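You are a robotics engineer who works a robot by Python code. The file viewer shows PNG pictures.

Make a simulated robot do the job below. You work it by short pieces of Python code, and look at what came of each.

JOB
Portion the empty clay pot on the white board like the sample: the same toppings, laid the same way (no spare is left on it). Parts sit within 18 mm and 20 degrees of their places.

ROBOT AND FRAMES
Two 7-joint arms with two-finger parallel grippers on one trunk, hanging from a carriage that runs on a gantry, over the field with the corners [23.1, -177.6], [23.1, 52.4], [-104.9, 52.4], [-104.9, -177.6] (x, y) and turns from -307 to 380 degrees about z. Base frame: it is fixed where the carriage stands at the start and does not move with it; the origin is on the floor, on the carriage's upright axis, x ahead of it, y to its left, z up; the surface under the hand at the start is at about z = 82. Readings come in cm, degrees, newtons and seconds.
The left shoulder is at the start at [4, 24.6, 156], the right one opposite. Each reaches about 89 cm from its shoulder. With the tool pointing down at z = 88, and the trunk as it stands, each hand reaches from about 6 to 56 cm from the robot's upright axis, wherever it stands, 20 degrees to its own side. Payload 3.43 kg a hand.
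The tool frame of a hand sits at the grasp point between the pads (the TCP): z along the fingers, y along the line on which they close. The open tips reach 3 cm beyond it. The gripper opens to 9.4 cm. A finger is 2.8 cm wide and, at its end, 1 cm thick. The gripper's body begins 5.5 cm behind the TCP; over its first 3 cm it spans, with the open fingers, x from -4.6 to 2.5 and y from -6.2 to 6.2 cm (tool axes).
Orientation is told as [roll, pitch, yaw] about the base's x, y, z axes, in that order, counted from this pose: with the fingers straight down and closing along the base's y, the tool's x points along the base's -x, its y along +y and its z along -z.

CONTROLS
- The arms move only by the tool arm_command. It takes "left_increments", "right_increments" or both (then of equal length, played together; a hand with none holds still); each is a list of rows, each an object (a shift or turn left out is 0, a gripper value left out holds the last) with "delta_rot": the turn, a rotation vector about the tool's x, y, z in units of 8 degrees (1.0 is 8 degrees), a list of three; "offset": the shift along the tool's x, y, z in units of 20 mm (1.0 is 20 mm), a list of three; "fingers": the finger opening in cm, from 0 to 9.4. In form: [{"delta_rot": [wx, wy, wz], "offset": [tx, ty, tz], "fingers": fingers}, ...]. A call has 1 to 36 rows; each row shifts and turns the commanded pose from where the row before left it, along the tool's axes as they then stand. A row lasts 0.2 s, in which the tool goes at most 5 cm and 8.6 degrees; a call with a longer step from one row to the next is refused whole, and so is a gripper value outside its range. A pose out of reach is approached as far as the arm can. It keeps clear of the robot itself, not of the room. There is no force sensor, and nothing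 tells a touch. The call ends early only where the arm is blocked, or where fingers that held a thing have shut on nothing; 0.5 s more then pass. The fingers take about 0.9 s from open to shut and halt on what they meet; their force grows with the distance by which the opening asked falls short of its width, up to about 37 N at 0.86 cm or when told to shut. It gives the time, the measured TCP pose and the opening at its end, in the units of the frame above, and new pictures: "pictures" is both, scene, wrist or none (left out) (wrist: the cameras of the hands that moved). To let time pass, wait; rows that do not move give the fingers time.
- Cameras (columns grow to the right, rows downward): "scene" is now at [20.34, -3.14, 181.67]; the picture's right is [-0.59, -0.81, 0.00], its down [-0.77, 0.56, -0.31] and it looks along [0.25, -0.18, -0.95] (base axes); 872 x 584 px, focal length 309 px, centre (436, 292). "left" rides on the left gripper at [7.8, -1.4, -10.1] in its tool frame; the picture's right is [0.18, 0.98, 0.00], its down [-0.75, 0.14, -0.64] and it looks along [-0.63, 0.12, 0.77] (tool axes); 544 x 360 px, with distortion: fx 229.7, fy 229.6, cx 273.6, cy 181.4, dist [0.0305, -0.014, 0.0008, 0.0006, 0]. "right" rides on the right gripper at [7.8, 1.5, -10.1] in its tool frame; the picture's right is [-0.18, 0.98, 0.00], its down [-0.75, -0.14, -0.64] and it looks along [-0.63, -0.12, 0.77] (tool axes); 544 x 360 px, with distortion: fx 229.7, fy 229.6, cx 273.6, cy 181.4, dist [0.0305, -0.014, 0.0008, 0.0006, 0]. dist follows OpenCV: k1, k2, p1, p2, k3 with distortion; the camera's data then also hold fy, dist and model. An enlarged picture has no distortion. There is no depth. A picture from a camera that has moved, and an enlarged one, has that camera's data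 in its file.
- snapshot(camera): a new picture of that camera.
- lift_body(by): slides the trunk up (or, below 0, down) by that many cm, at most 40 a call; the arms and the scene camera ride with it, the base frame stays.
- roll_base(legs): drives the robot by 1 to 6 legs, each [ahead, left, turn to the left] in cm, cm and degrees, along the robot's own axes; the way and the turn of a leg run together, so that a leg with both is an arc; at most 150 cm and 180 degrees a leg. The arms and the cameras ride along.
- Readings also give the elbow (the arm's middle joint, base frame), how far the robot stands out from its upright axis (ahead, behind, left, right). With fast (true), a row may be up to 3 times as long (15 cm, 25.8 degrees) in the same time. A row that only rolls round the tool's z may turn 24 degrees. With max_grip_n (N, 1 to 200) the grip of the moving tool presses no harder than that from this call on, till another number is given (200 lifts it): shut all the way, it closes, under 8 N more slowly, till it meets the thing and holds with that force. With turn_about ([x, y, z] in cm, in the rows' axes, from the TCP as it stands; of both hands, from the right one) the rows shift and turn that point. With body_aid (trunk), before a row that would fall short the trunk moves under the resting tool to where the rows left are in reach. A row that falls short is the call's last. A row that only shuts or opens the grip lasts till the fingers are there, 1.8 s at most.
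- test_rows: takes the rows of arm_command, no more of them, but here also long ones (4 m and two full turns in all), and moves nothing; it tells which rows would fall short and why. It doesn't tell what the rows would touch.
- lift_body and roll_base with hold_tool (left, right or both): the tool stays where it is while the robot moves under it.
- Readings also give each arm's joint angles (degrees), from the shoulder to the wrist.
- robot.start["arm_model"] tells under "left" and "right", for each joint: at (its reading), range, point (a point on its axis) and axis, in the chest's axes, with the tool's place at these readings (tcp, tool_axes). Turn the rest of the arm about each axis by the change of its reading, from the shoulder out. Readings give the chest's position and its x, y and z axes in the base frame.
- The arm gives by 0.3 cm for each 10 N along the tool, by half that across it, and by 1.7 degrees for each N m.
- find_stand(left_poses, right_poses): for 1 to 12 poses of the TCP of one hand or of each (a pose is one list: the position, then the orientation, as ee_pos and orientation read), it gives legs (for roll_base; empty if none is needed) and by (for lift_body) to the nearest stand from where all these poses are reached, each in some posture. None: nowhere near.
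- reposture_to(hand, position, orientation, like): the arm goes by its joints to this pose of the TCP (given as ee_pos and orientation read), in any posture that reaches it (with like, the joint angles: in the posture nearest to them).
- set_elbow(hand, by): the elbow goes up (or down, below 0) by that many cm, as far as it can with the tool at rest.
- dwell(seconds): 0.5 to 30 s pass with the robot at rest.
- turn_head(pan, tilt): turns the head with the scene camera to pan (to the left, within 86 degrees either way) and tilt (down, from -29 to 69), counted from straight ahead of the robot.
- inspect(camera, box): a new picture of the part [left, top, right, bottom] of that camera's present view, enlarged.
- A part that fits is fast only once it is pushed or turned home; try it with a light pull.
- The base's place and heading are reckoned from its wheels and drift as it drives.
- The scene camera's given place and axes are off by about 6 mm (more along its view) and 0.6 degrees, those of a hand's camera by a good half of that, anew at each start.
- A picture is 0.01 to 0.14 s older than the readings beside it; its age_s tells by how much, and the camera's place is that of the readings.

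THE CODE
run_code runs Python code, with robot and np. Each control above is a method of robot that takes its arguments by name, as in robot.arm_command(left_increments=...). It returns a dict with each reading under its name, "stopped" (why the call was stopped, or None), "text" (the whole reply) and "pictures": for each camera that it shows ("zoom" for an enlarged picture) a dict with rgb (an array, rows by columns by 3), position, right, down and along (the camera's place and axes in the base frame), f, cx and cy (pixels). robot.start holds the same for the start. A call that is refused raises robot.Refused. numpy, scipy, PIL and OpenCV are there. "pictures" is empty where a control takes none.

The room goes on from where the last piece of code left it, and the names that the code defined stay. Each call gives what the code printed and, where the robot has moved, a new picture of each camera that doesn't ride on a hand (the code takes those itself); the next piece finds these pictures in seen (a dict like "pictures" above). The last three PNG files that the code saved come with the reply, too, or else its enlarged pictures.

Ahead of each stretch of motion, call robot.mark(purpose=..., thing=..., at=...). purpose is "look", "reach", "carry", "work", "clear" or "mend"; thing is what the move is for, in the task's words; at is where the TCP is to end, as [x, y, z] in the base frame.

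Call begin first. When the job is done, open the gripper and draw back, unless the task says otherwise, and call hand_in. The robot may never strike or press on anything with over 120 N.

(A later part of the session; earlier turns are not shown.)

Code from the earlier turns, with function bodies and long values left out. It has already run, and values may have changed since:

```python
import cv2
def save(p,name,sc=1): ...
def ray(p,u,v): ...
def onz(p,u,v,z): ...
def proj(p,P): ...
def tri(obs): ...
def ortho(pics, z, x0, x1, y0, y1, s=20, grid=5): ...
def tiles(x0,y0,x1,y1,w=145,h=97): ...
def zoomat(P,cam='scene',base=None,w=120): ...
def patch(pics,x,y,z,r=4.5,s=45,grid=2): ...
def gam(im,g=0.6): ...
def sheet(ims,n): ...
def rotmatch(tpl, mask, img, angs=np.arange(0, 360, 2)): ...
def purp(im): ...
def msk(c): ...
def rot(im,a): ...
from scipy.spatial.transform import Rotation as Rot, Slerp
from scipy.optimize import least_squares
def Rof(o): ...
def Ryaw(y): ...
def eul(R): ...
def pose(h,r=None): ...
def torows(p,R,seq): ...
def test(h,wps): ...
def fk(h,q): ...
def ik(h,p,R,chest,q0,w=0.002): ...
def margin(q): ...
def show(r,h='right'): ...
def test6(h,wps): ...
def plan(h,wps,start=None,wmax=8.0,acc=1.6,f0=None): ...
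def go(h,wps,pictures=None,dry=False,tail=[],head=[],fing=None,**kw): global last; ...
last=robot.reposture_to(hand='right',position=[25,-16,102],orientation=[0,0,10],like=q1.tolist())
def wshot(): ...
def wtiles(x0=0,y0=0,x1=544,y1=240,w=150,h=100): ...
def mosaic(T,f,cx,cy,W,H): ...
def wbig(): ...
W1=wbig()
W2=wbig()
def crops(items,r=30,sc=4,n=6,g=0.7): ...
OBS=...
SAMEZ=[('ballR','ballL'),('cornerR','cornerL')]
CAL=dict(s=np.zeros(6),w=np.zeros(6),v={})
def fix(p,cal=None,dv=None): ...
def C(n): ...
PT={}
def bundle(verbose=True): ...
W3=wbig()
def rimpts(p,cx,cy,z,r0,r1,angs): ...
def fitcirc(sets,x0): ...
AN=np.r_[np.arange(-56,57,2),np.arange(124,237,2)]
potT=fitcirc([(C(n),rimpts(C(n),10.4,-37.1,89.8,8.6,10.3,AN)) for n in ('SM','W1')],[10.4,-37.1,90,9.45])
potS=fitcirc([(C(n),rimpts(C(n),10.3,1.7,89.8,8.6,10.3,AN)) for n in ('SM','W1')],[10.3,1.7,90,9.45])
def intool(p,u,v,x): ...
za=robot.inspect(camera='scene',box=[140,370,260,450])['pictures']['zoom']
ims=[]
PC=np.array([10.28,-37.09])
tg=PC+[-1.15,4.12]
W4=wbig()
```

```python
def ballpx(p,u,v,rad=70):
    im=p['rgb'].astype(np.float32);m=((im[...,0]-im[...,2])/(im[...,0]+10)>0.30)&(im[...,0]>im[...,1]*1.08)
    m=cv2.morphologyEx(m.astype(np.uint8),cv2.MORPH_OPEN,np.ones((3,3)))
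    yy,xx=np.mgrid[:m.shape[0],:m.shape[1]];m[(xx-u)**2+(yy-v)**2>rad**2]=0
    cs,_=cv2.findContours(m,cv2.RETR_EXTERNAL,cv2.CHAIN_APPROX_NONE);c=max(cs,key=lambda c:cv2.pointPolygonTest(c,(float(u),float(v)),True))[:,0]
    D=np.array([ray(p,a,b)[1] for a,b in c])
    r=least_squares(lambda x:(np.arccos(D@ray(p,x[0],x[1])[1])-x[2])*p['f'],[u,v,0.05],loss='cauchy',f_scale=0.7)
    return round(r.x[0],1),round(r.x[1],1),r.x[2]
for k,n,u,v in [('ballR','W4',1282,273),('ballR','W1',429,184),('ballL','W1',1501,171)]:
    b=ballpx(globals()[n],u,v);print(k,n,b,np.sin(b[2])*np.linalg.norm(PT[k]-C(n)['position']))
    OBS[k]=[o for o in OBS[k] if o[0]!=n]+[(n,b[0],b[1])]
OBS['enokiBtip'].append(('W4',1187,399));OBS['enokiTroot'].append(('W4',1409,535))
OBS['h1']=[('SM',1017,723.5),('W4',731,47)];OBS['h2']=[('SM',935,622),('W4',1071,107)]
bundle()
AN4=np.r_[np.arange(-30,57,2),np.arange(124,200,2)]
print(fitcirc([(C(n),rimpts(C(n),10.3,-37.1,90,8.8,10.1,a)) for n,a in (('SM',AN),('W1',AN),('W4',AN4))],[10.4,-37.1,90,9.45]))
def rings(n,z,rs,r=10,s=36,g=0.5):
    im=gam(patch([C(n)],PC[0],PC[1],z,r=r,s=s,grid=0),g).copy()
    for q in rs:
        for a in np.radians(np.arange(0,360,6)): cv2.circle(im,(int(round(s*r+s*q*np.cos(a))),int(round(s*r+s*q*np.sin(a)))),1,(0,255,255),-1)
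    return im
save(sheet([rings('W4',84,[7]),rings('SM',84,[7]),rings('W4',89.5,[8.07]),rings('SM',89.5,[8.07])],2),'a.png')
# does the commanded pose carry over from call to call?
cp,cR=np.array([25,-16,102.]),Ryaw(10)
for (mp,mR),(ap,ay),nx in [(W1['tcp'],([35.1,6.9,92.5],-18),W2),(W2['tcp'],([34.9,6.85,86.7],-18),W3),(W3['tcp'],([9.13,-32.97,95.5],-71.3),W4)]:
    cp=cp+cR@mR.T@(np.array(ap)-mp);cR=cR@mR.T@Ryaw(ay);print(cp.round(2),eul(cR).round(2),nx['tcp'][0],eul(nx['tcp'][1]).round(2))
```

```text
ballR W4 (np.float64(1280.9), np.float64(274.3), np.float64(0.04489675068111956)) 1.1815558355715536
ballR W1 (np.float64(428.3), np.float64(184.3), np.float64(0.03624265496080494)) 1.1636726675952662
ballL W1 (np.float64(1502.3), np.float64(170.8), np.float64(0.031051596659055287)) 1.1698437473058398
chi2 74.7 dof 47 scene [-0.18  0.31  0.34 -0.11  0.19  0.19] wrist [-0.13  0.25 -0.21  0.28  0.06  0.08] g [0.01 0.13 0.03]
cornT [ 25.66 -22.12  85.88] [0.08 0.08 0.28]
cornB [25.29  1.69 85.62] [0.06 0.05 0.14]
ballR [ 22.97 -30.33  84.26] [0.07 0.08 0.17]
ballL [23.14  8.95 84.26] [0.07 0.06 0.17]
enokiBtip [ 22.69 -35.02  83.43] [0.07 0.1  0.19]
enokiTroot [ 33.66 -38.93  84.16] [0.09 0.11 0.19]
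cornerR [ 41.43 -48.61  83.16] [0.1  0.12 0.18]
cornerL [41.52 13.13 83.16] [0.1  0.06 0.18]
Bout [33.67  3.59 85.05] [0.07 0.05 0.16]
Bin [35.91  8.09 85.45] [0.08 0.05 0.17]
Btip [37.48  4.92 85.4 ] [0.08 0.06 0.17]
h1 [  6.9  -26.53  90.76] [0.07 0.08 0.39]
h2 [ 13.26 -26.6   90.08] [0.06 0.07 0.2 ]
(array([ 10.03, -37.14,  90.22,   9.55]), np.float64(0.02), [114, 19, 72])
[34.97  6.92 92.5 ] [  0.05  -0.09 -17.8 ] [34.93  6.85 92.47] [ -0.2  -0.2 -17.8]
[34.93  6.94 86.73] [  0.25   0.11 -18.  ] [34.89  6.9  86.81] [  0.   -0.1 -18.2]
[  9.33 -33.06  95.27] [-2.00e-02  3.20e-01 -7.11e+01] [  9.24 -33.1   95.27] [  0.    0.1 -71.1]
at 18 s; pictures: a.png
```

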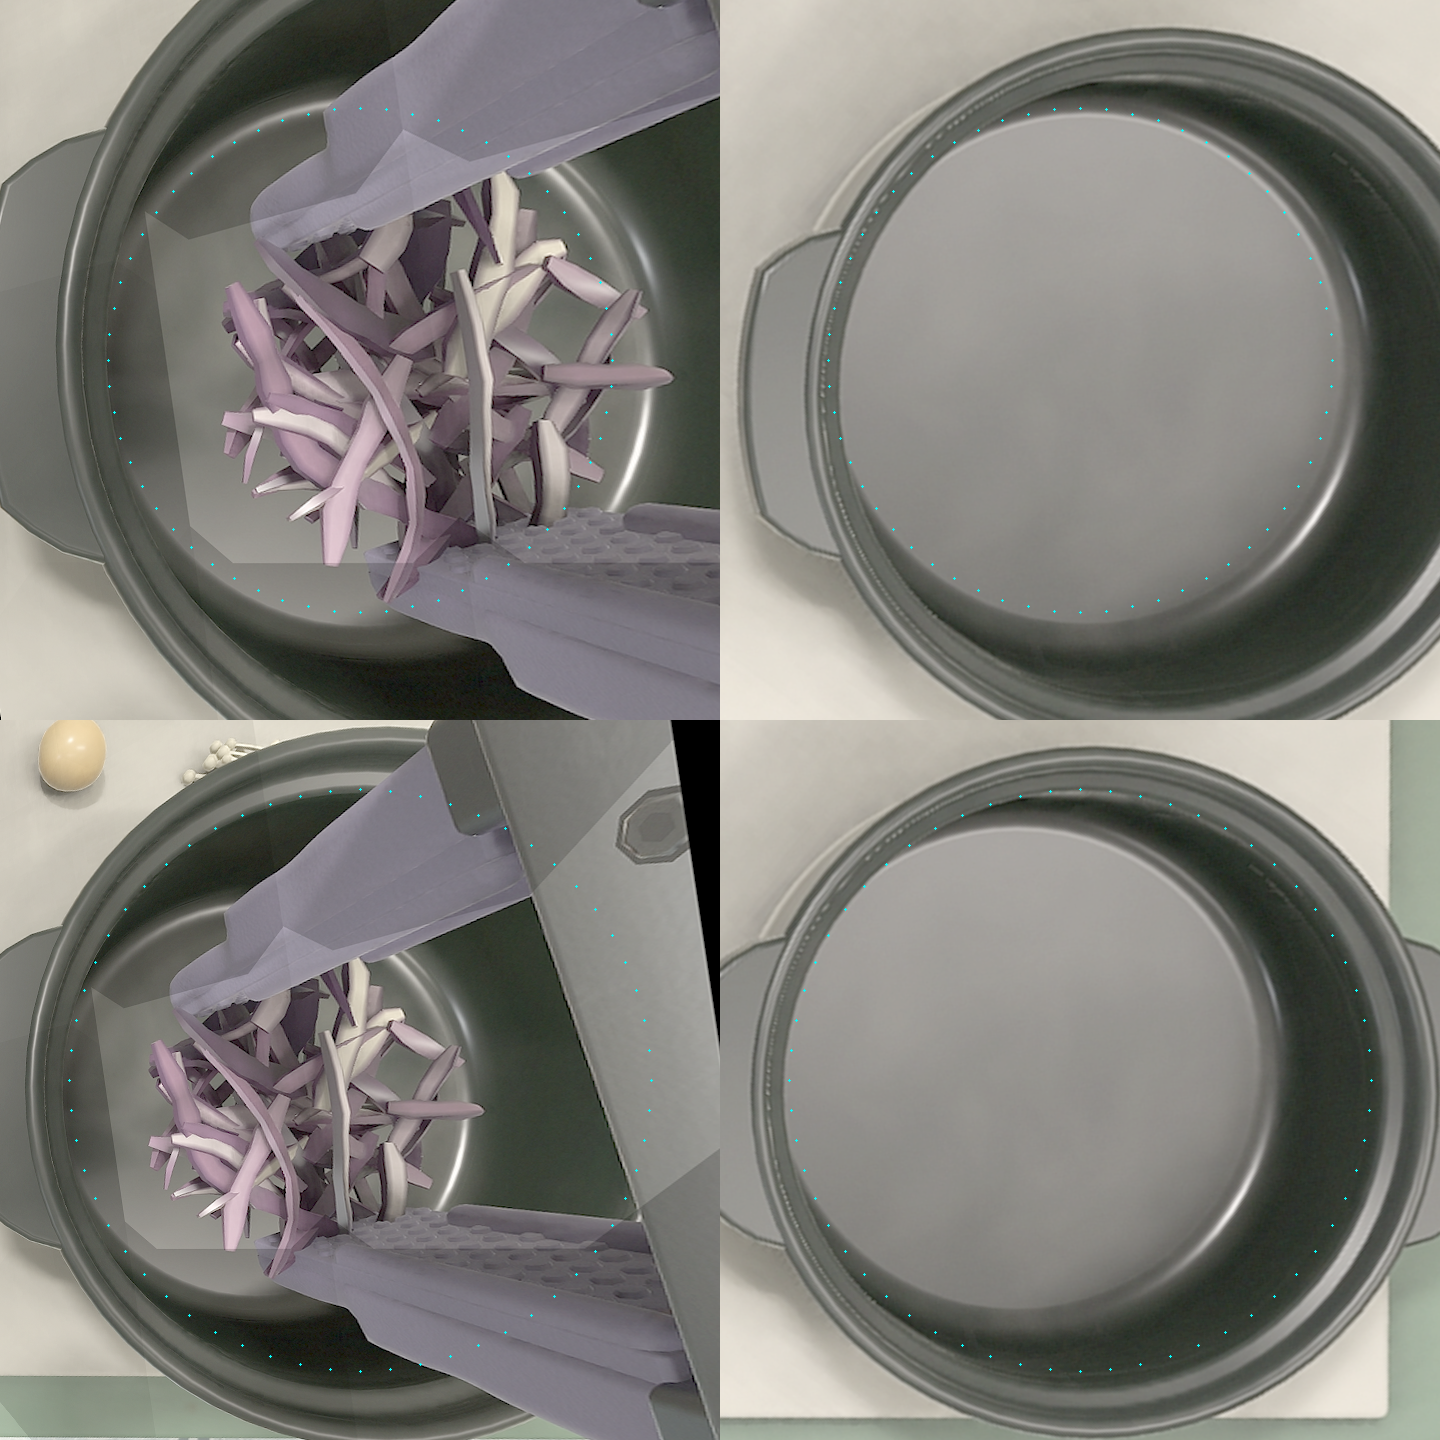

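```python
CMD={'right':(cp,cR)}
def go(h,wps,pictures=None,dry=False,tail=[],head=[],fing=None,**kw):
    global last
    p0,R_,seq=plan(h,wps,start=CMD[h]);rows=torows(p0,R_,seq)
    for t,f in (fing or {}).items(): rows[min(int(t*len(rows)),len(rows)-1)]['fingers']=f
    rows=list(head)+rows+list(tail)
    t=robot.test_rows(**{h+'_increments':rows})['text']
    if dry or 'every row is in reach' not in t:
        print(len(rows),t)
        if dry:
            if dry>1:
                for q,Q,f in seq: print(q.round(1),eul(Q).round())
            return
        raise RuntimeError('not in reach')
    a={h+'_increments':rows};a.update(kw)
    if pictures: a['pictures']=pictures
    last=robot.arm_command(**a);show(last,h);CMD[h]=(seq[-1][0],seq[-1][1])
    mp,mR=pose(h);print('rows',len(rows),'aim',seq[-1][0].round(2),eul(seq[-1][1]).round(1),'off',(mp-CMD[h][0]).round(2),Rot.from_matrix(mR@CMD[h][1].T).as_rotvec(degrees=True).round(2))
    if last['stopped'] or np.linalg.norm(mp-CMD[h][0])>0.6: print('!! not there',last['text']);CMD[h]=(mp,mR)
    return last
def grip(f,**kw):
    global last
    last=robot.arm_command(right_increments=[{'fingers':f}],**kw);show(last)
PC=np.array([10.05,-37.15]);tg=PC+[-1.15,4.12]
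robot.mark(purpose='carry',thing='red cabbage heap into the empty clay pot',at=[tg[0],tg[1],87.75])
go('right',[dict(p=[tg[0],tg[1],87.75],R=Ryaw(-71.3),v=2.0)])
W5=wbig();save(gam(W5['rgb'],0.6),'a.png')
def slip(A,B,pts,r=22,s=25):
    out=[]
    for u,v in pts:
        a=A['rgb'][v-r:v+r,u-r:u+r].astype(np.float32).mean(2);b=B['rgb'][v-r-s:v+r+s,u-r-s:u+r+s].astype(np.float32).mean(2)
        a=cv2.resize(a,None,fx=3,fy=3,interpolation=cv2.INTER_CUBIC);b=cv2.resize(b,None,fx=3,fy=3,interpolation=cv2.INTER_CUBIC)
        _,sc,_,l=cv2.minMaxLoc(cv2.matchTemplate(b,a,cv2.TM_CCOEFF_NORMED));out.append((round(l[0]/3-s,1),round(l[1]/3-s,1),round(sc,2)))
    return out
print(slip(W4,W5,[(790,350),(870,500),(760,410),(800,545)]))
```

```text
stopped: None t 18.9 [8.89, -33.07, 87.74] [0.0, 0.1, -71.1] gap 5.13 [-45.7, 21.9, -1.0, 98.2, -21.8, -48.0, 104.5] elbow [-16.4, -37.23, 131.81] chest [0.01, 0.0, 155.96]
rows 5 aim [  8.9  -33.03  87.75] [  0.    0.  -71.3] off [-0.01 -0.04 -0.01] [0.09 0.03 0.2 ]
[(-4.3, 11.7, 0.65), (0.0, 0.0, 0.98), (0.3, 0.0, 0.9), (0.0, 0.0, 0.95)]
at 19 s; pictures: scene, a.png
```

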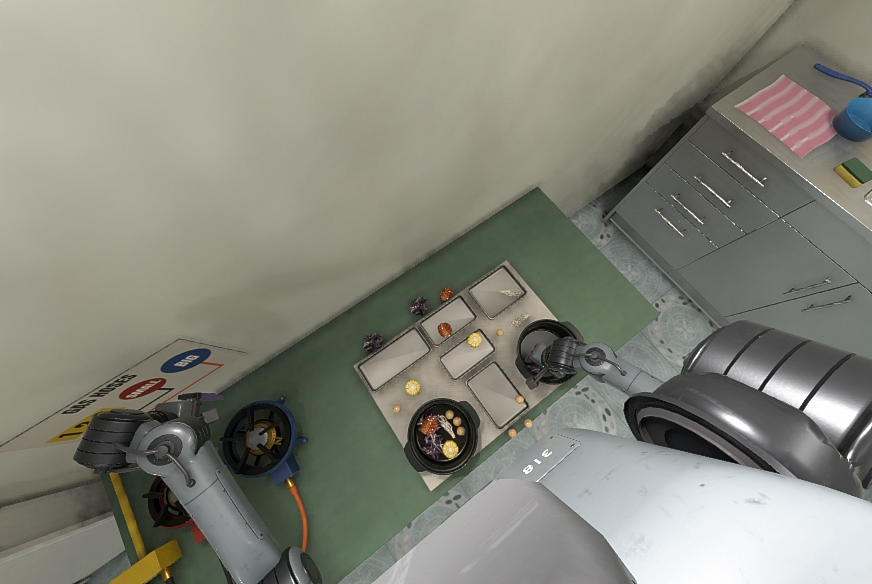

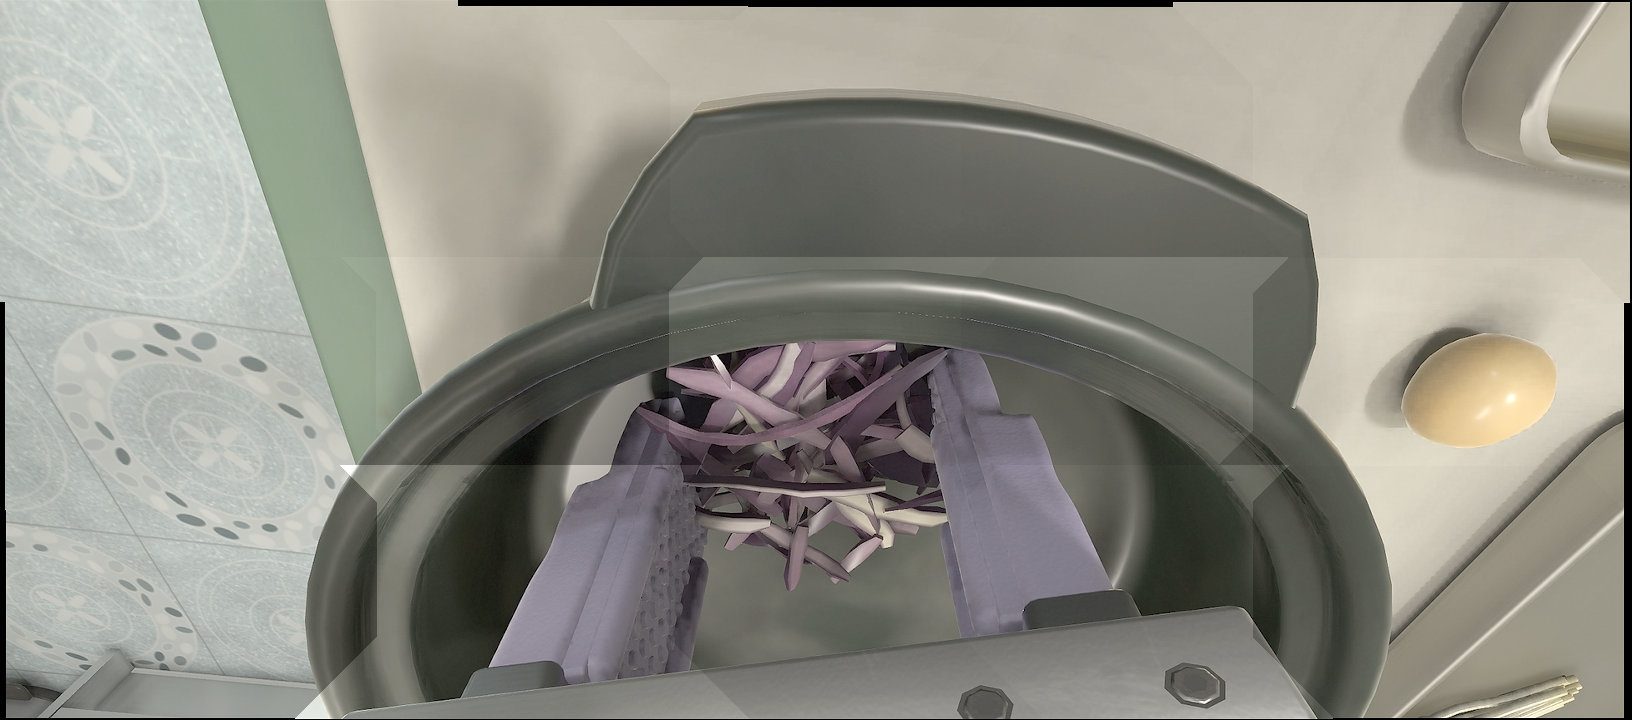

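```python
b=ballpx(W5,1479,391,100);OBS['ballR'].append(('W5',b[0],b[1]))
OBS['h1']=[('W4',731,47),('W5',694,113)];OBS['h2']=[('W4',1071,107),('W5',1307,216)];OBS['enokiTroot'].append(('W5',1580,686))
SAMEZ.append(('h1','h2'))
bundle()
print(fitcirc([(C(n),rimpts(C(n),10.1,-37.1,90.1,8.8,10.1,a)) for n,a in (('SM',AN),('W1',AN),('W4',AN4),('W5',np.r_[np.arange(0,57,2),np.arange(124,200,2)]))],[10.4,-37.1,90,9.45]))
save(sheet([rings('W5',84.3,[7.1]),rings('W4',84.3,[7.1]),rings('W5',89.5,[8.2]),rings('W4',89.5,[8.2])],2),'a.png')
```

```text
chi2 79.5 dof 52 scene [-0.16  0.34  0.28 -0.14  0.18  0.25] wrist [-0.12  0.23 -0.18  0.25 -0.02  0.  ] g [0.   0.12 0.02]
cornT [ 25.72 -22.13  85.83] [0.08 0.08 0.28]
cornB [25.31  1.67 85.59] [0.06 0.05 0.15]
ballR [ 23.04 -30.35  84.19] [0.07 0.08 0.17]
ballL [23.16  8.94 84.2 ] [0.07 0.06 0.17]
enokiBtip [ 22.76 -35.03  83.39] [0.08 0.1  0.2 ]
enokiTroot [ 33.72 -38.93  84.16] [0.1  0.1  0.18]
cornerR [ 41.51 -48.59  83.15] [0.11 0.12 0.18]
cornerL [41.53 13.12 83.15] [0.1  0.06 0.18]
Bout [33.7   3.58 85.04] [0.07 0.05 0.16]
Bin [35.92  8.08 85.44] [0.08 0.05 0.17]
Btip [37.49  4.92 85.39] [0.08 0.06 0.17]
h1 [  6.88 -26.63  90.05] [0.05 0.06 0.18]
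h2 [ 13.31 -26.63  90.05] [0.07 0.06 0.18]
(array([ 10.08, -37.18,  90.17,   9.55]), np.float64(0.022), [114, 17, 72, 47])
at 19 s; pictures: a.png
```

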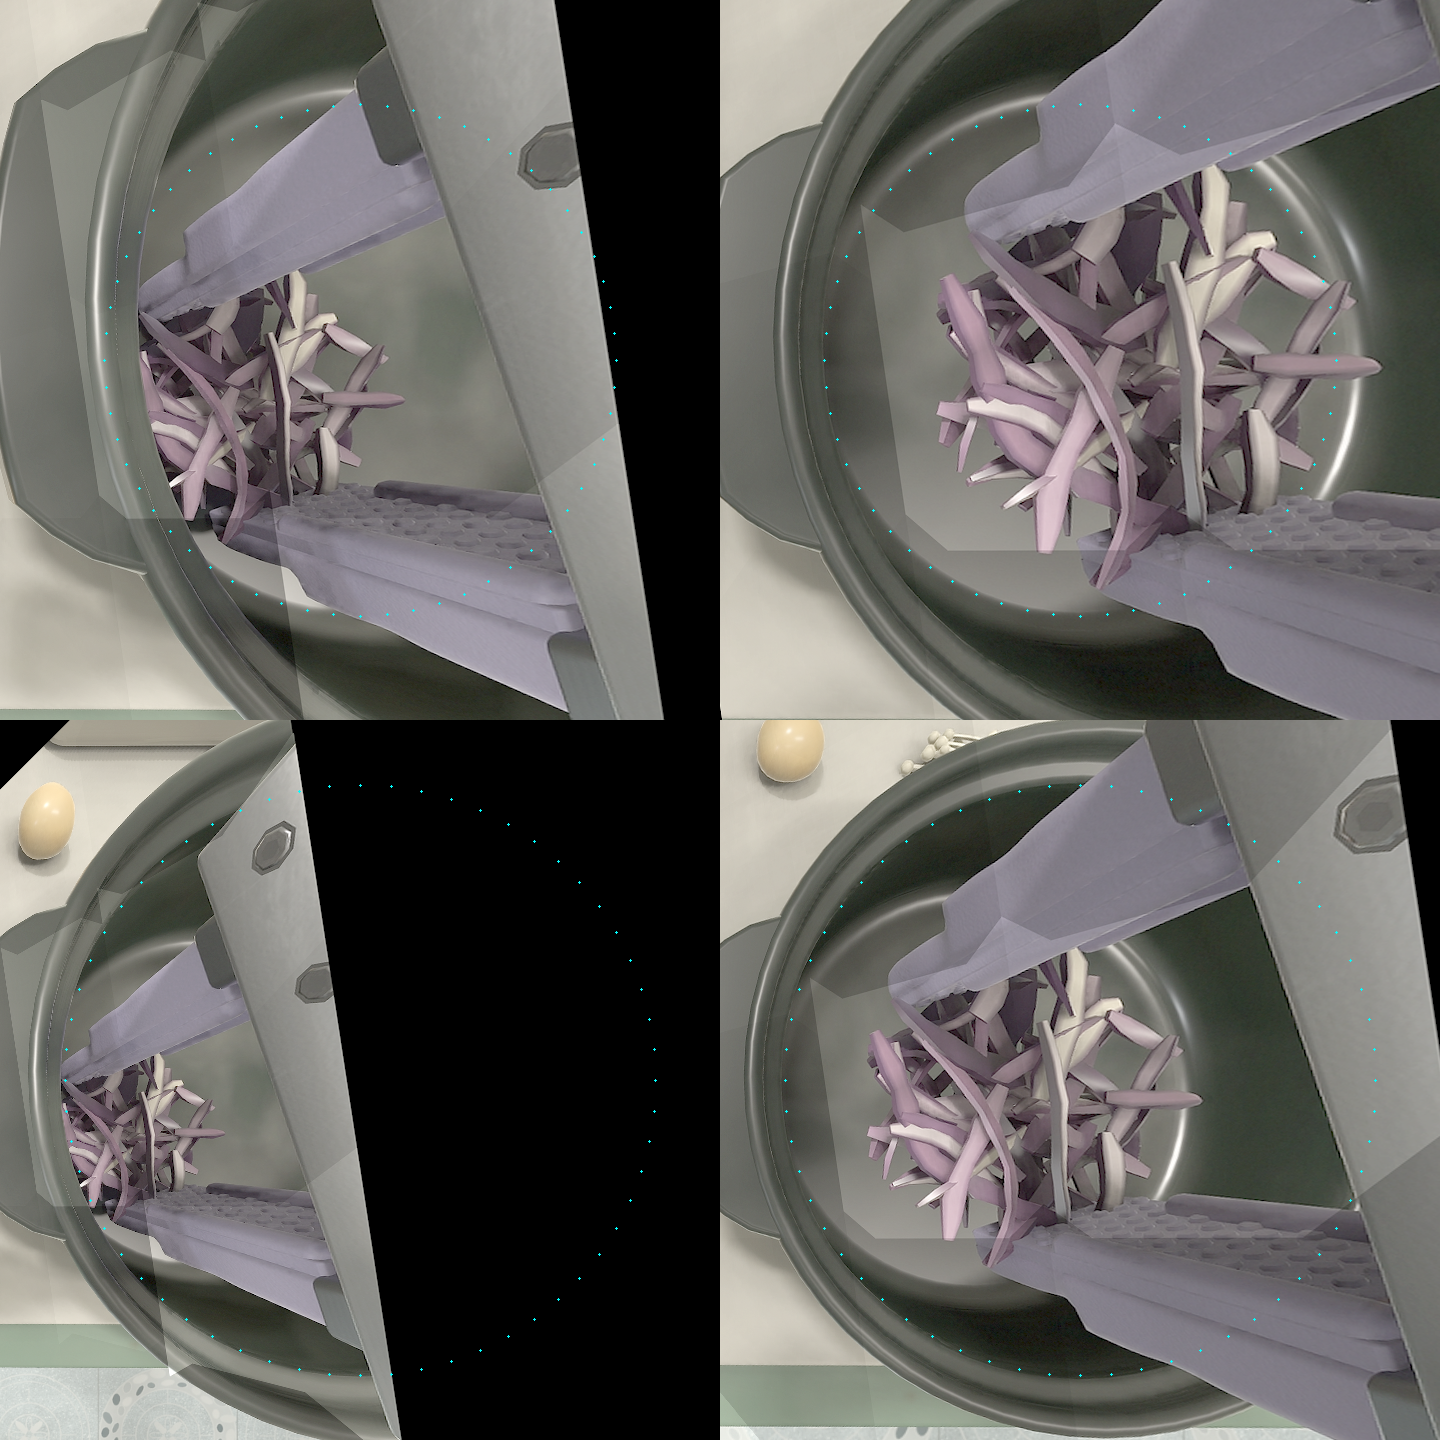

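```python
PC=np.array([10.08,-37.17])
robot.mark(purpose='clear',thing='red cabbage heap in the clay pot',at=[tg[0],tg[1],97])
grip(6.0)
W6=wbig();print(slip(W5,W6,[(870,500),(760,410),(800,545),(830,420)]))
print(proj(C('W6'),[8.9,-33,86])-proj(C('W6'),[8.9,-33,86.1]))
# place of the other heaps, by matching against the first one
def mat(n,x,y,z,x2,y2,z2,angs):
    s=30;t=patch([C('SM')],x,y,z,r=3.5,s=s,grid=0);f=t.astype(int);h=t.shape[0];yy,xx=np.mgrid[:h,:h]
    m=(((xx-h/2)**2+(yy-h/2)**2<(3.0*s)**2)&~(cv2.dilate(((f[...,0]-f[...,2])>35).astype(np.uint8),np.ones((5,5)))>0)).astype(np.float32)
    r=rotmatch(purp(t),m,purp(patch([C(n)],x2,y2,z2,r=4.6,s=s,grid=0)),angs)[0]
    return r[0],r[1],round(x+r[3]/s,2),round(y+r[2]/s,2)
potS=fitcirc([(C(n),rimpts(C(n),10.2,1.7,90.1,8.8,10.1,AN)) for n in ('SM','W1')],[10.3,1.7,90,9.45]);print(potS)
save(gam(sheet([patch([C('SM')],45,-14.3,84,r=7,s=40,grid=1),patch([C('W1')],45,-14.3,84,r=7,s=40,grid=1),patch([C('SM')],34.9,6.9,85,r=7,s=40,grid=1),patch([C('W3')],34.9,6.9,85,r=7,s=40,grid=1)],2)),'a.png')
```

```text
stopped: None t 19.6 [8.89, -33.08, 87.74] [0.0, 0.1, -71.1] gap 6.03 [-45.7, 21.8, -1.0, 98.2, -21.8, -48.0, 104.4] elbow [-16.4, -37.23, 131.81] chest [0.01, -0.01, 155.96]
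[(-1.7, -13.0, 0.98), (1.3, -11.3, 0.98), (0.3, -12.3, 0.97), (-0.3, -12.0, 0.97)]
[ 0.08258644 -2.70899082]
(array([10.13,  1.79, 90.2 ,  9.54]), np.float64(0.011), [114, 22])
at 20 s; pictures: scene, a.png
```

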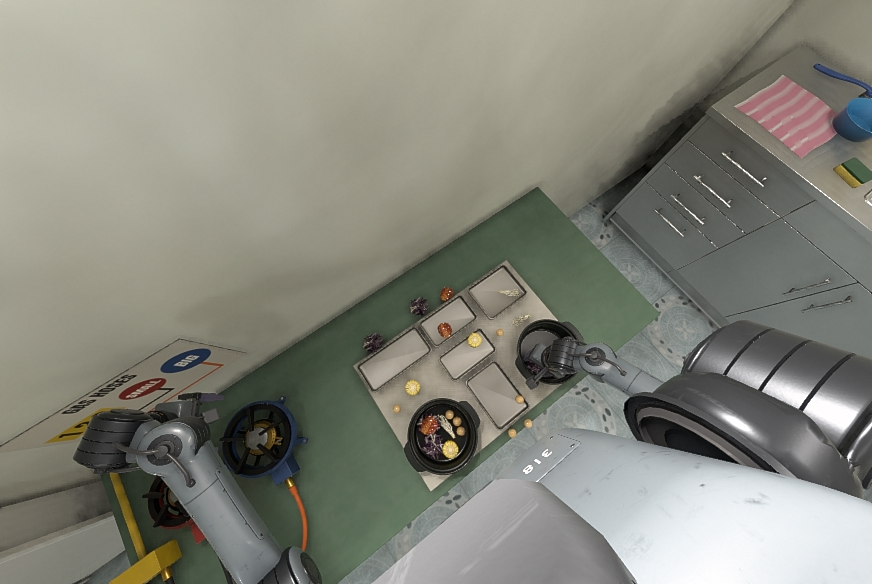

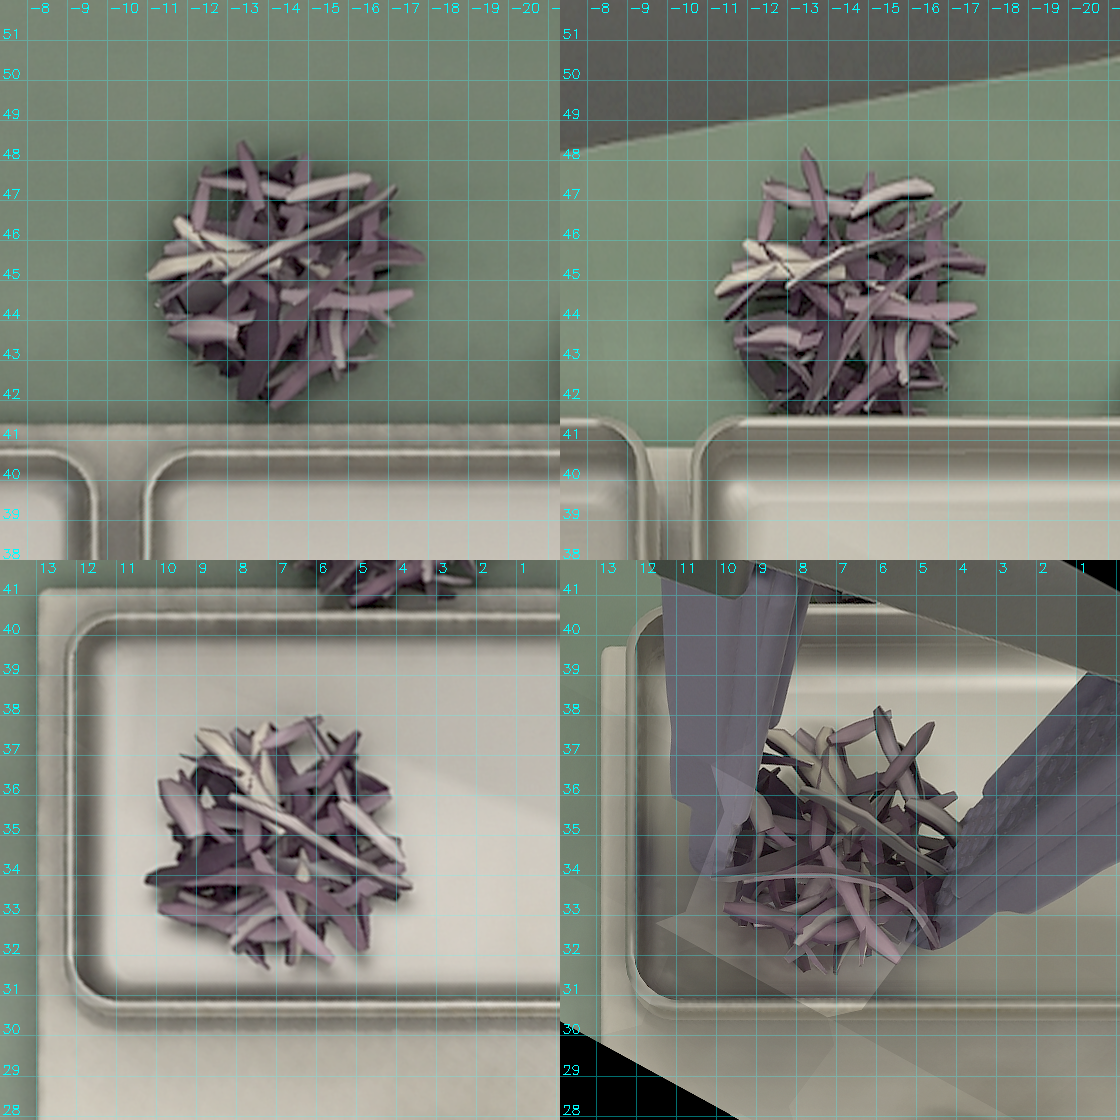

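```python
ZF=83.8
def up(z=98,r=4.5,v=3.5): p=CMD['right'][0];return dict(p=[p[0],p[1],z],r=r,v=v)
robot.mark(purpose='reach',thing='second red cabbage heap',at=[45.25,-14.45,86.3])
go('right',[up(),dict(p=[45.25,-14.45,94],R=Ryaw(45),r=3),dict(p=[45.25,-14.45,90.5],R=Ryaw(53),v=2.5)],fing={0.5:6.3})
W7=wbig();save(gam(W7['rgb'],0.6),'a.png')
def potshot():
    return robot.inspect(camera='scene',box=[477,303,622,400])['pictures']['zoom']
SP1=potshot();save(rings('SP1',85.5,[7],r=11,s=40,g=0.7),'b.png')
```

```text
stopped: None t 24.3 [45.31, -14.35, 90.43] [-0.1, 0.1, 52.9] gap 6.33 [28.4, 13.8, -47.0, 53.0, -52.3, -51.9, 33.0] elbow [21.98, -30.71, 127.44] chest [0.01, -0.01, 155.92]
rows 21 aim [ 45.25 -14.45  90.5 ] [ 0.  0. 53.] off [ 0.06  0.1  -0.07] [-0.14 -0.02 -0.1 ]
at 24 s; pictures: scene, a.png, b.png
```

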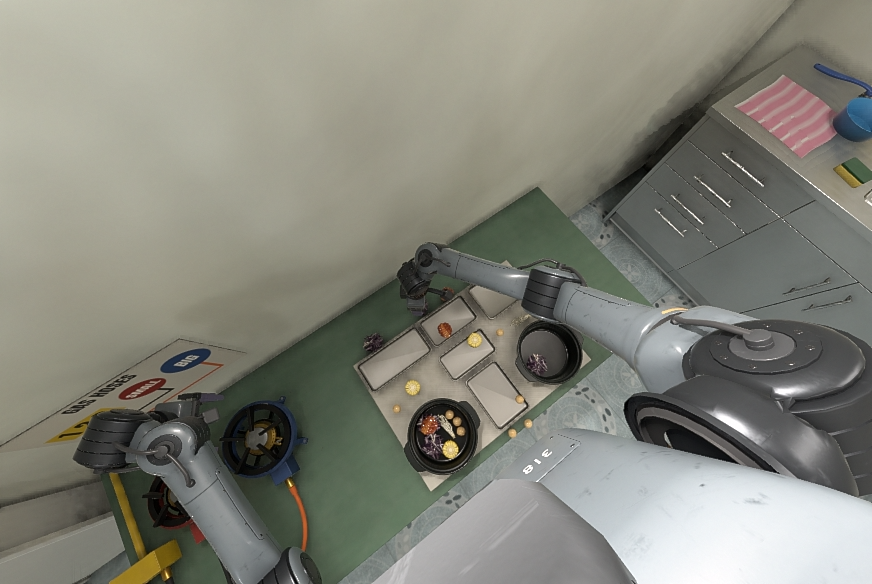

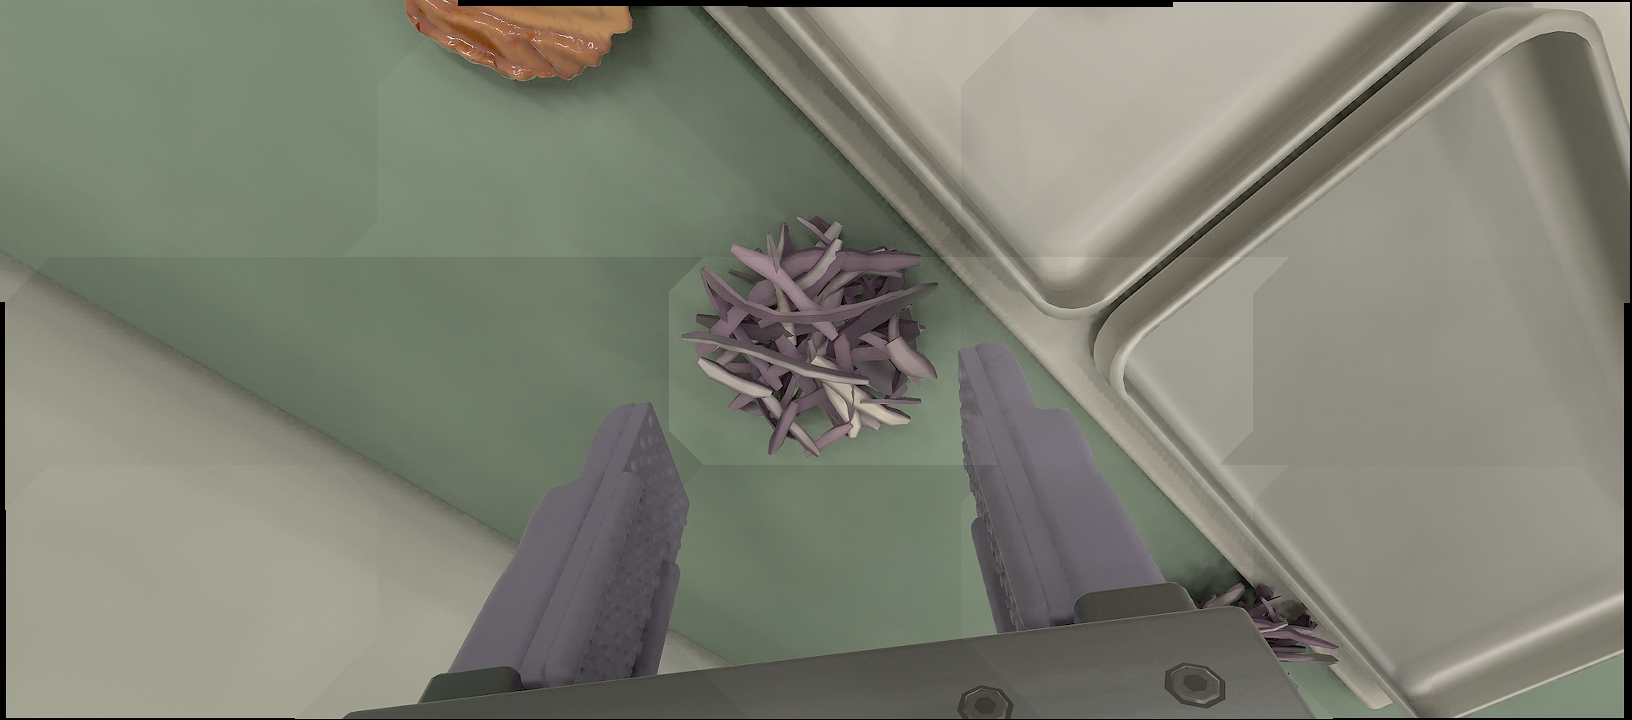

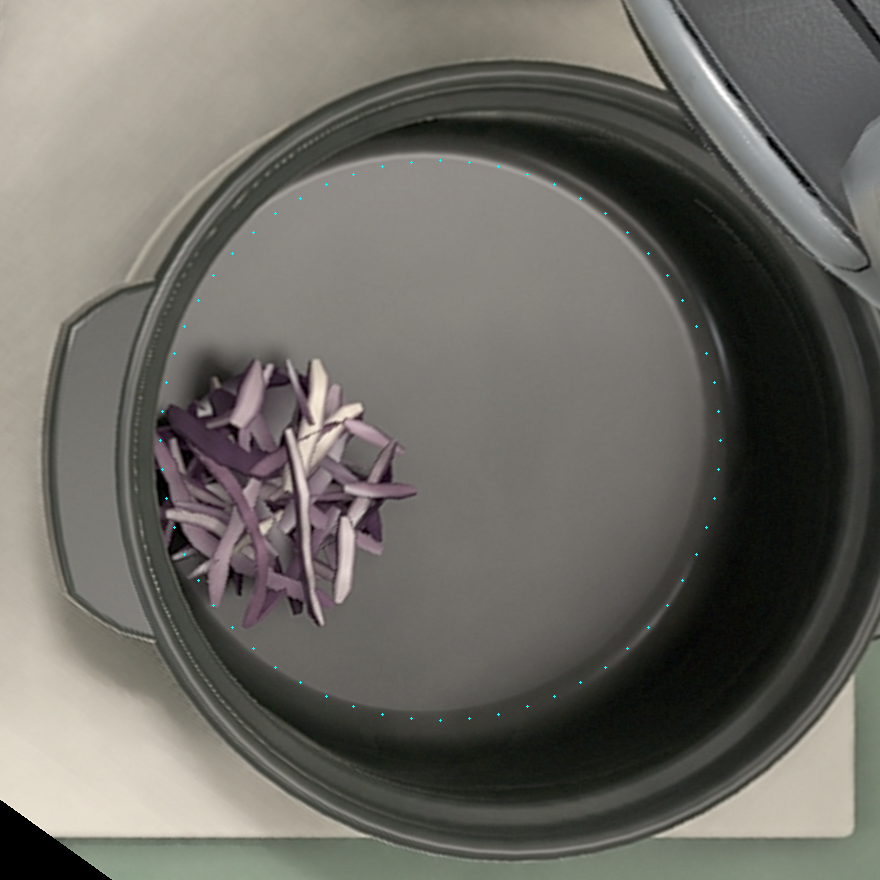

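```python
def fromortho(n,x,y,z,r,s,c,rw):
    u,v=proj(C(n),[x+r-rw/s,y+r-c/s,z]);return (n,round(float(u),1),round(float(v),1))
fo=lambda n,c,rw:fromortho(n,45,-14.3,84,7,40,c,rw)
new={'Ain':[fo('SM',225,281),fo('W1',228,287),('W7',867,381)],'Aout':[fo('SM',396,187),fo('W1',401,203),('W7',682,337)],'Atip':[fo('SM',242,141),fo('W1',246,147),('W7',773,454)]}
OBS.update(new);OBS['cornerL'].append(('W7',1376,708))
bundle()
def fingers_on(im,x,y,r,s,P,yaw,gap,col=(255,0,0),th=1.0):
    a=np.radians(yaw);ex=np.array([np.cos(a),np.sin(a)]);ey=np.array([-np.sin(a),np.cos(a)])
    for sg in (1,-1):
        pts=[np.array(P[:2])+sg*ey*d+ex*l for d,l in ((gap/2,-1.4),(gap/2,1.4),(gap/2+th,1.4),(gap/2+th,-1.4))]
        cv2.polylines(im,[np.array([[(y+r-q[1])*s,(x+r-q[0])*s] for q in pts]).round().astype(np.int32)],True,col,1)
    return im
ims=[fingers_on(gam(patch([C(n)],45,-14.3,z,r=6,s=45,grid=1)).copy(),45,-14.3,6,45,[45.25,-14.45],53,6.3) for z in (83.05,83.8) for n in ('SM','W7')]
save(sheet(ims,2),'a.png')
```

```text
chi2 89.9 dof 63 scene [-0.15  0.45  0.25 -0.19  0.24  0.27] wrist [-0.07  0.23 -0.28  0.22  0.02  0.03] g [0.01 0.16 0.03]
cornT [ 25.63 -22.07  85.99] [0.07 0.07 0.27]
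cornB [25.23  1.71 85.7 ] [0.04 0.04 0.13]
ballR [ 22.96 -30.27  84.35] [0.06 0.05 0.15]
ballL [23.06  8.95 84.36] [0.05 0.05 0.15]
enokiBtip [ 22.69 -34.94  83.55] [0.07 0.08 0.18]
enokiTroot [ 33.63 -38.84  84.29] [0.09 0.08 0.15]
cornerR [ 41.4  -48.47  83.35] [0.09 0.09 0.14]
cornerL [41.36 13.12 83.35] [0.06 0.05 0.14]
Bout [33.59  3.61 85.17] [0.05 0.04 0.14]
Bin [35.8   8.1  85.58] [0.06 0.04 0.14]
Btip [37.37  4.95 85.52] [0.06 0.04 0.14]
h1 [  6.87 -26.57  90.17] [0.05 0.05 0.17]
h2 [ 13.28 -26.57  90.17] [0.07 0.05 0.17]
Ain [ 44.89 -12.9   83.92] [0.06 0.05 0.15]
Aout [ 47.36 -17.23  83.61] [0.08 0.04 0.18]
Atip [ 48.36 -13.31  83.97] [0.07 0.05 0.16]
at 24 s; pictures: a.png
```

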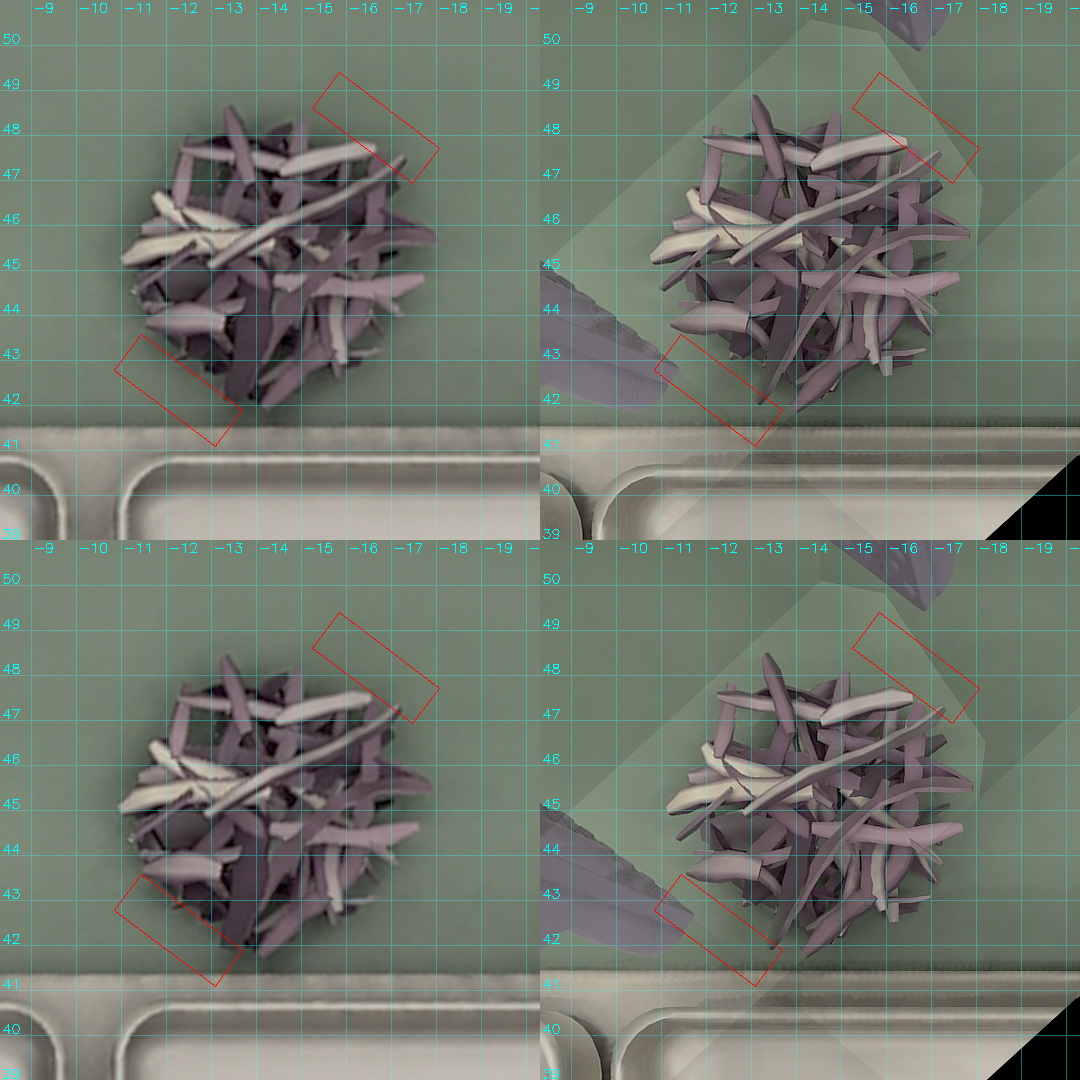

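```python
def rot2(a): a=np.radians(a);return np.array([[np.cos(a),-np.sin(a)],[np.sin(a),np.cos(a)]])
bi=onz(C('W3'),885,485,PT['Bin'][2]);bt=onz(C('W3'),792,590,PT['Btip'][2]);print(bi,bt,PT['Bin'],PT['Btip'])
ang=lambda v:np.degrees(np.arctan2(v[1],v[0]))
d=ang(PT['Atip']-PT['Ain'])-ang(bt-bi)
cA=PT['Ain'][:2]+rot2(d)@(W3['tcp'][0][:2]+CAL['v']['W3'][:2]-bi[:2]);print('turn B->A',d,'centre A',cA,{k:v.round(2) for k,v in CAL['v'].items()})
def pots():
    global PC,PS
    a=fitcirc([(C(n),rimpts(C(n),10.05,-37.1,90.2,8.8,10.1,a)) for n,a in (('SM',AN),('W1',AN),('W4',AN4),('W5',np.r_[np.arange(0,57,2),np.arange(124,200,2)]))],[10.4,-37.1,90,9.45])
    b=fitcirc([(C(n),rimpts(C(n),10.1,1.8,90.2,8.8,10.1,AN)) for n in ('SM','W1')],[10.3,1.7,90,9.45]);PC=a[0][:2];PS=b[0][:2];print(a,b)
pots()
m2=mat('SM',14.2,3.6,85.6,cA[0],cA[1],83.45,np.arange(310,331,1));m1=mat('SM',9,5.6,85.6,cA[0],cA[1],83.45,np.arange(240,262,1))
print(m1,np.array(m1[2:])-PS,m2,np.array(m2[2:])-PS)
mp=mat('SP1',9,5.6,85.6,8.9,-33.05,85.6,np.arange(-10,11,1));print('placed',mp,'as seen in sample coordinates',np.array(mp[2:])-PS,'at',np.array([8.9,-33.05])-PC)
print('edge',[onz(C('W7'),u,v,83.25).round(2) for u,v in [(922,243),(1000,325),(1100,425)]])
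```

```text
[35.74739269  8.0379765  85.5823163 ] [37.43412561  4.87513867 85.52019855] [35.80132359  8.09892725 85.5823163 ] [37.37307465  4.94858684 85.52019855]
turn B->A 55.10513909667815 centre A [ 45.3198606  -14.32653773] {'R0': array([-0.02,  0.02, -0.  ,  0.04,  0.04,  0.01]), 'W1': array([-0.  , -0.  ,  0.03, -0.02, -0.05,  0.04]), 'W2': array([ 0.01,  0.02,  0.03,  0.03, -0.03, -0.06]), 'W3': array([-0.07, -0.03, -0.04, -0.03,  0.04, -0.01]), 'W4': array([ 0.09, -0.01, -0.04,  0.02,  0.03,  0.06]), 'W5': array([-0.07,  0.02,  0.03,  0.01, -0.03,  0.03]), 'W7': array([ 0.06, -0.03,  0.  , -0.01, -0.03, -0.08])}
(array([ 10.04, -37.11,  90.28,   9.53]), np.float64(0.016), [114, 17, 71, 48]) (array([10.06,  1.81, 90.33,  9.52]), np.float64(0.011), [114, 22])
(0.772, 251, 8.9, 5.63) [-1.16  3.82] (0.8, 321, 14.13, 3.63) [4.07 1.82]
placed (0.647, 0, 9.0, 5.77) as seen in sample coordinates [-1.06  3.96] at [-1.14  4.06]
edge [array([ 41.59, -14.23,  83.25]), array([ 41.6 , -11.18,  83.25]), array([41.52, -6.65, 83.25])]
at 24 s; pictures: none, as the robot has not moved
```

```python
def tip(x,y,z,yaw,pitch=0,roll=0,**k):
    R=Rof([roll,pitch,yaw]);return dict(p=np.array([x,y,z])-3*R[:,2],R=R,**k)
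gA=cA+rot2(43)@[0.2,0]
w=tip(gA[0],gA[1],82.5,43,-5,v=1.5)
robot.mark(purpose='reach',thing='second red cabbage heap',at=w['p'].tolist())
go('right',[tip(gA[0],gA[1],85.3,43,-5,v=1.2,r=0.8),w],fing={0:5.7},tail=[{'fingers':0}],max_grip_n=8)
W8=wbig();save(gam(W8['rgb'],0.6),'a.png')
```

```text
stopped: None t 26.3 [45.24, -14.31, 85.5] [-0.2, -5.2, 42.9] gap 5.08 [26.5, 11.5, -48.7, 44.0, -37.2, -42.1, 30.0] elbow [21.16, -29.13, 127.02] chest [0.01, -0.01, 155.92]
rows 6 aim [ 45.27 -14.37  85.49] [ 0. -5. 43.] off [-0.03  0.06  0.01] [-0.01 -0.28 -0.12]
at 26 s; pictures: scene, a.png
```

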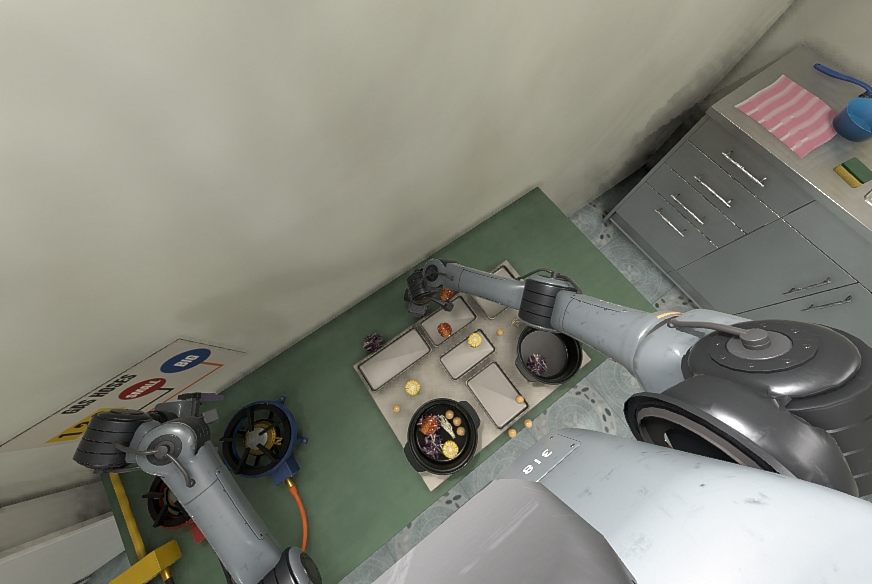

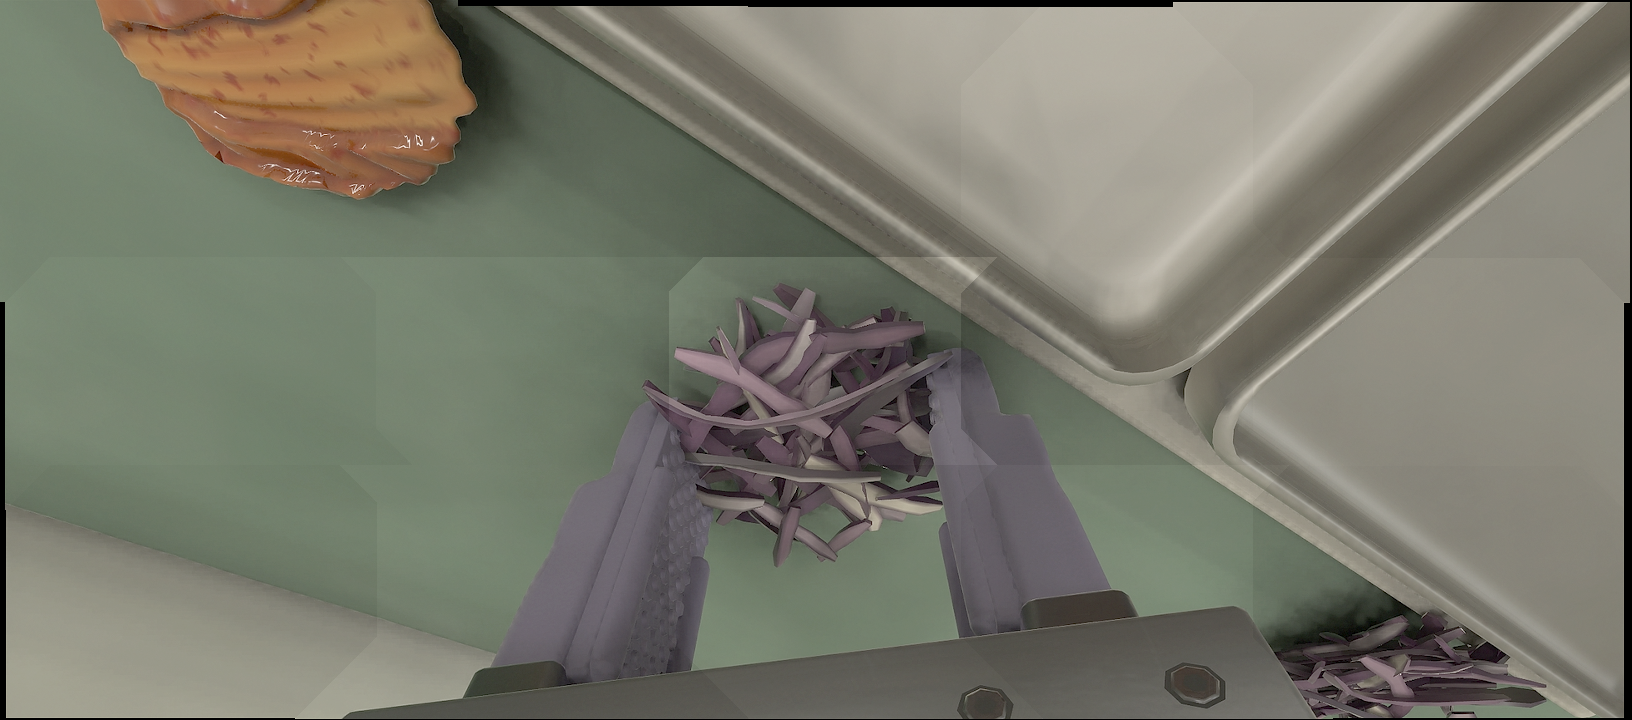

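```python
ai=onz(C('W8'),880,479,PT['Ain'][2]);at=onz(C('W8'),778,566,PT['Atip'][2]);print(ai-PT['Ain'],at-PT['Atip'],ang(at-ai)-ang(PT['Atip']-PT['Ain']))
tg=PC+[3.97,1.82]+rot2(13.5)@[0.2,0]
robot.mark(purpose='carry',thing='second red cabbage heap into the clay pot',at=tip(tg[0],tg[1],84.68,13.5,-5)['p'].tolist())
go('right',[up(96,6),tip(tg[0],tg[1],95.5,13.5,-5,r=3),tip(tg[0],tg[1],91.5,13.5,-5,v=2.5)])
W9=wbig();save(gam(W9['rgb'],0.6),'a.png');print(slip(W8,W9,[(870,500),(760,400),(790,530),(810,350)]))
print(fitcirc([(C(n),rimpts(C(n),10.05,-37.1,90.2,8.8,10.1,a)) for n,a in (('SM',AN),('W9',np.arange(-56,57,2)))],[10.4,-37.1,90,9.45]))
save(sheet([rings('W9',90.3,[9.53]),rings('W9',85.6,[7])],2),'b.png')
```

```text
[-0.04625598 -0.08053269  0.        ] [-0.14124342 -0.18262216  0.        ] -1.8932313219841692
stopped: None t 29.7 [14.08, -35.3, 94.43] [0.2, -4.9, 13.5] gap 5.08 [-39.7, 56.1, -21.3, 110.3, -24.1, -41.1, 60.3] elbow [-6.63, -52.08, 139.1] chest [0.02, -0.01, 155.93]
rows 15 aim [ 13.95 -35.3   94.49] [-0.  -5.  13.5] off [ 0.13  0.   -0.06] [0.17 0.14 0.02]
[(0.0, 0.0, 0.94), (0.0, 0.0, 0.96), (-1.0, -0.7, 0.6), (0.0, 0.3, 0.98)]
(array([ 10.04, -37.13,  90.25,   9.54]), np.float64(0.016), [114, 31])
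at 30 s; pictures: scene, a.png, b.png
```

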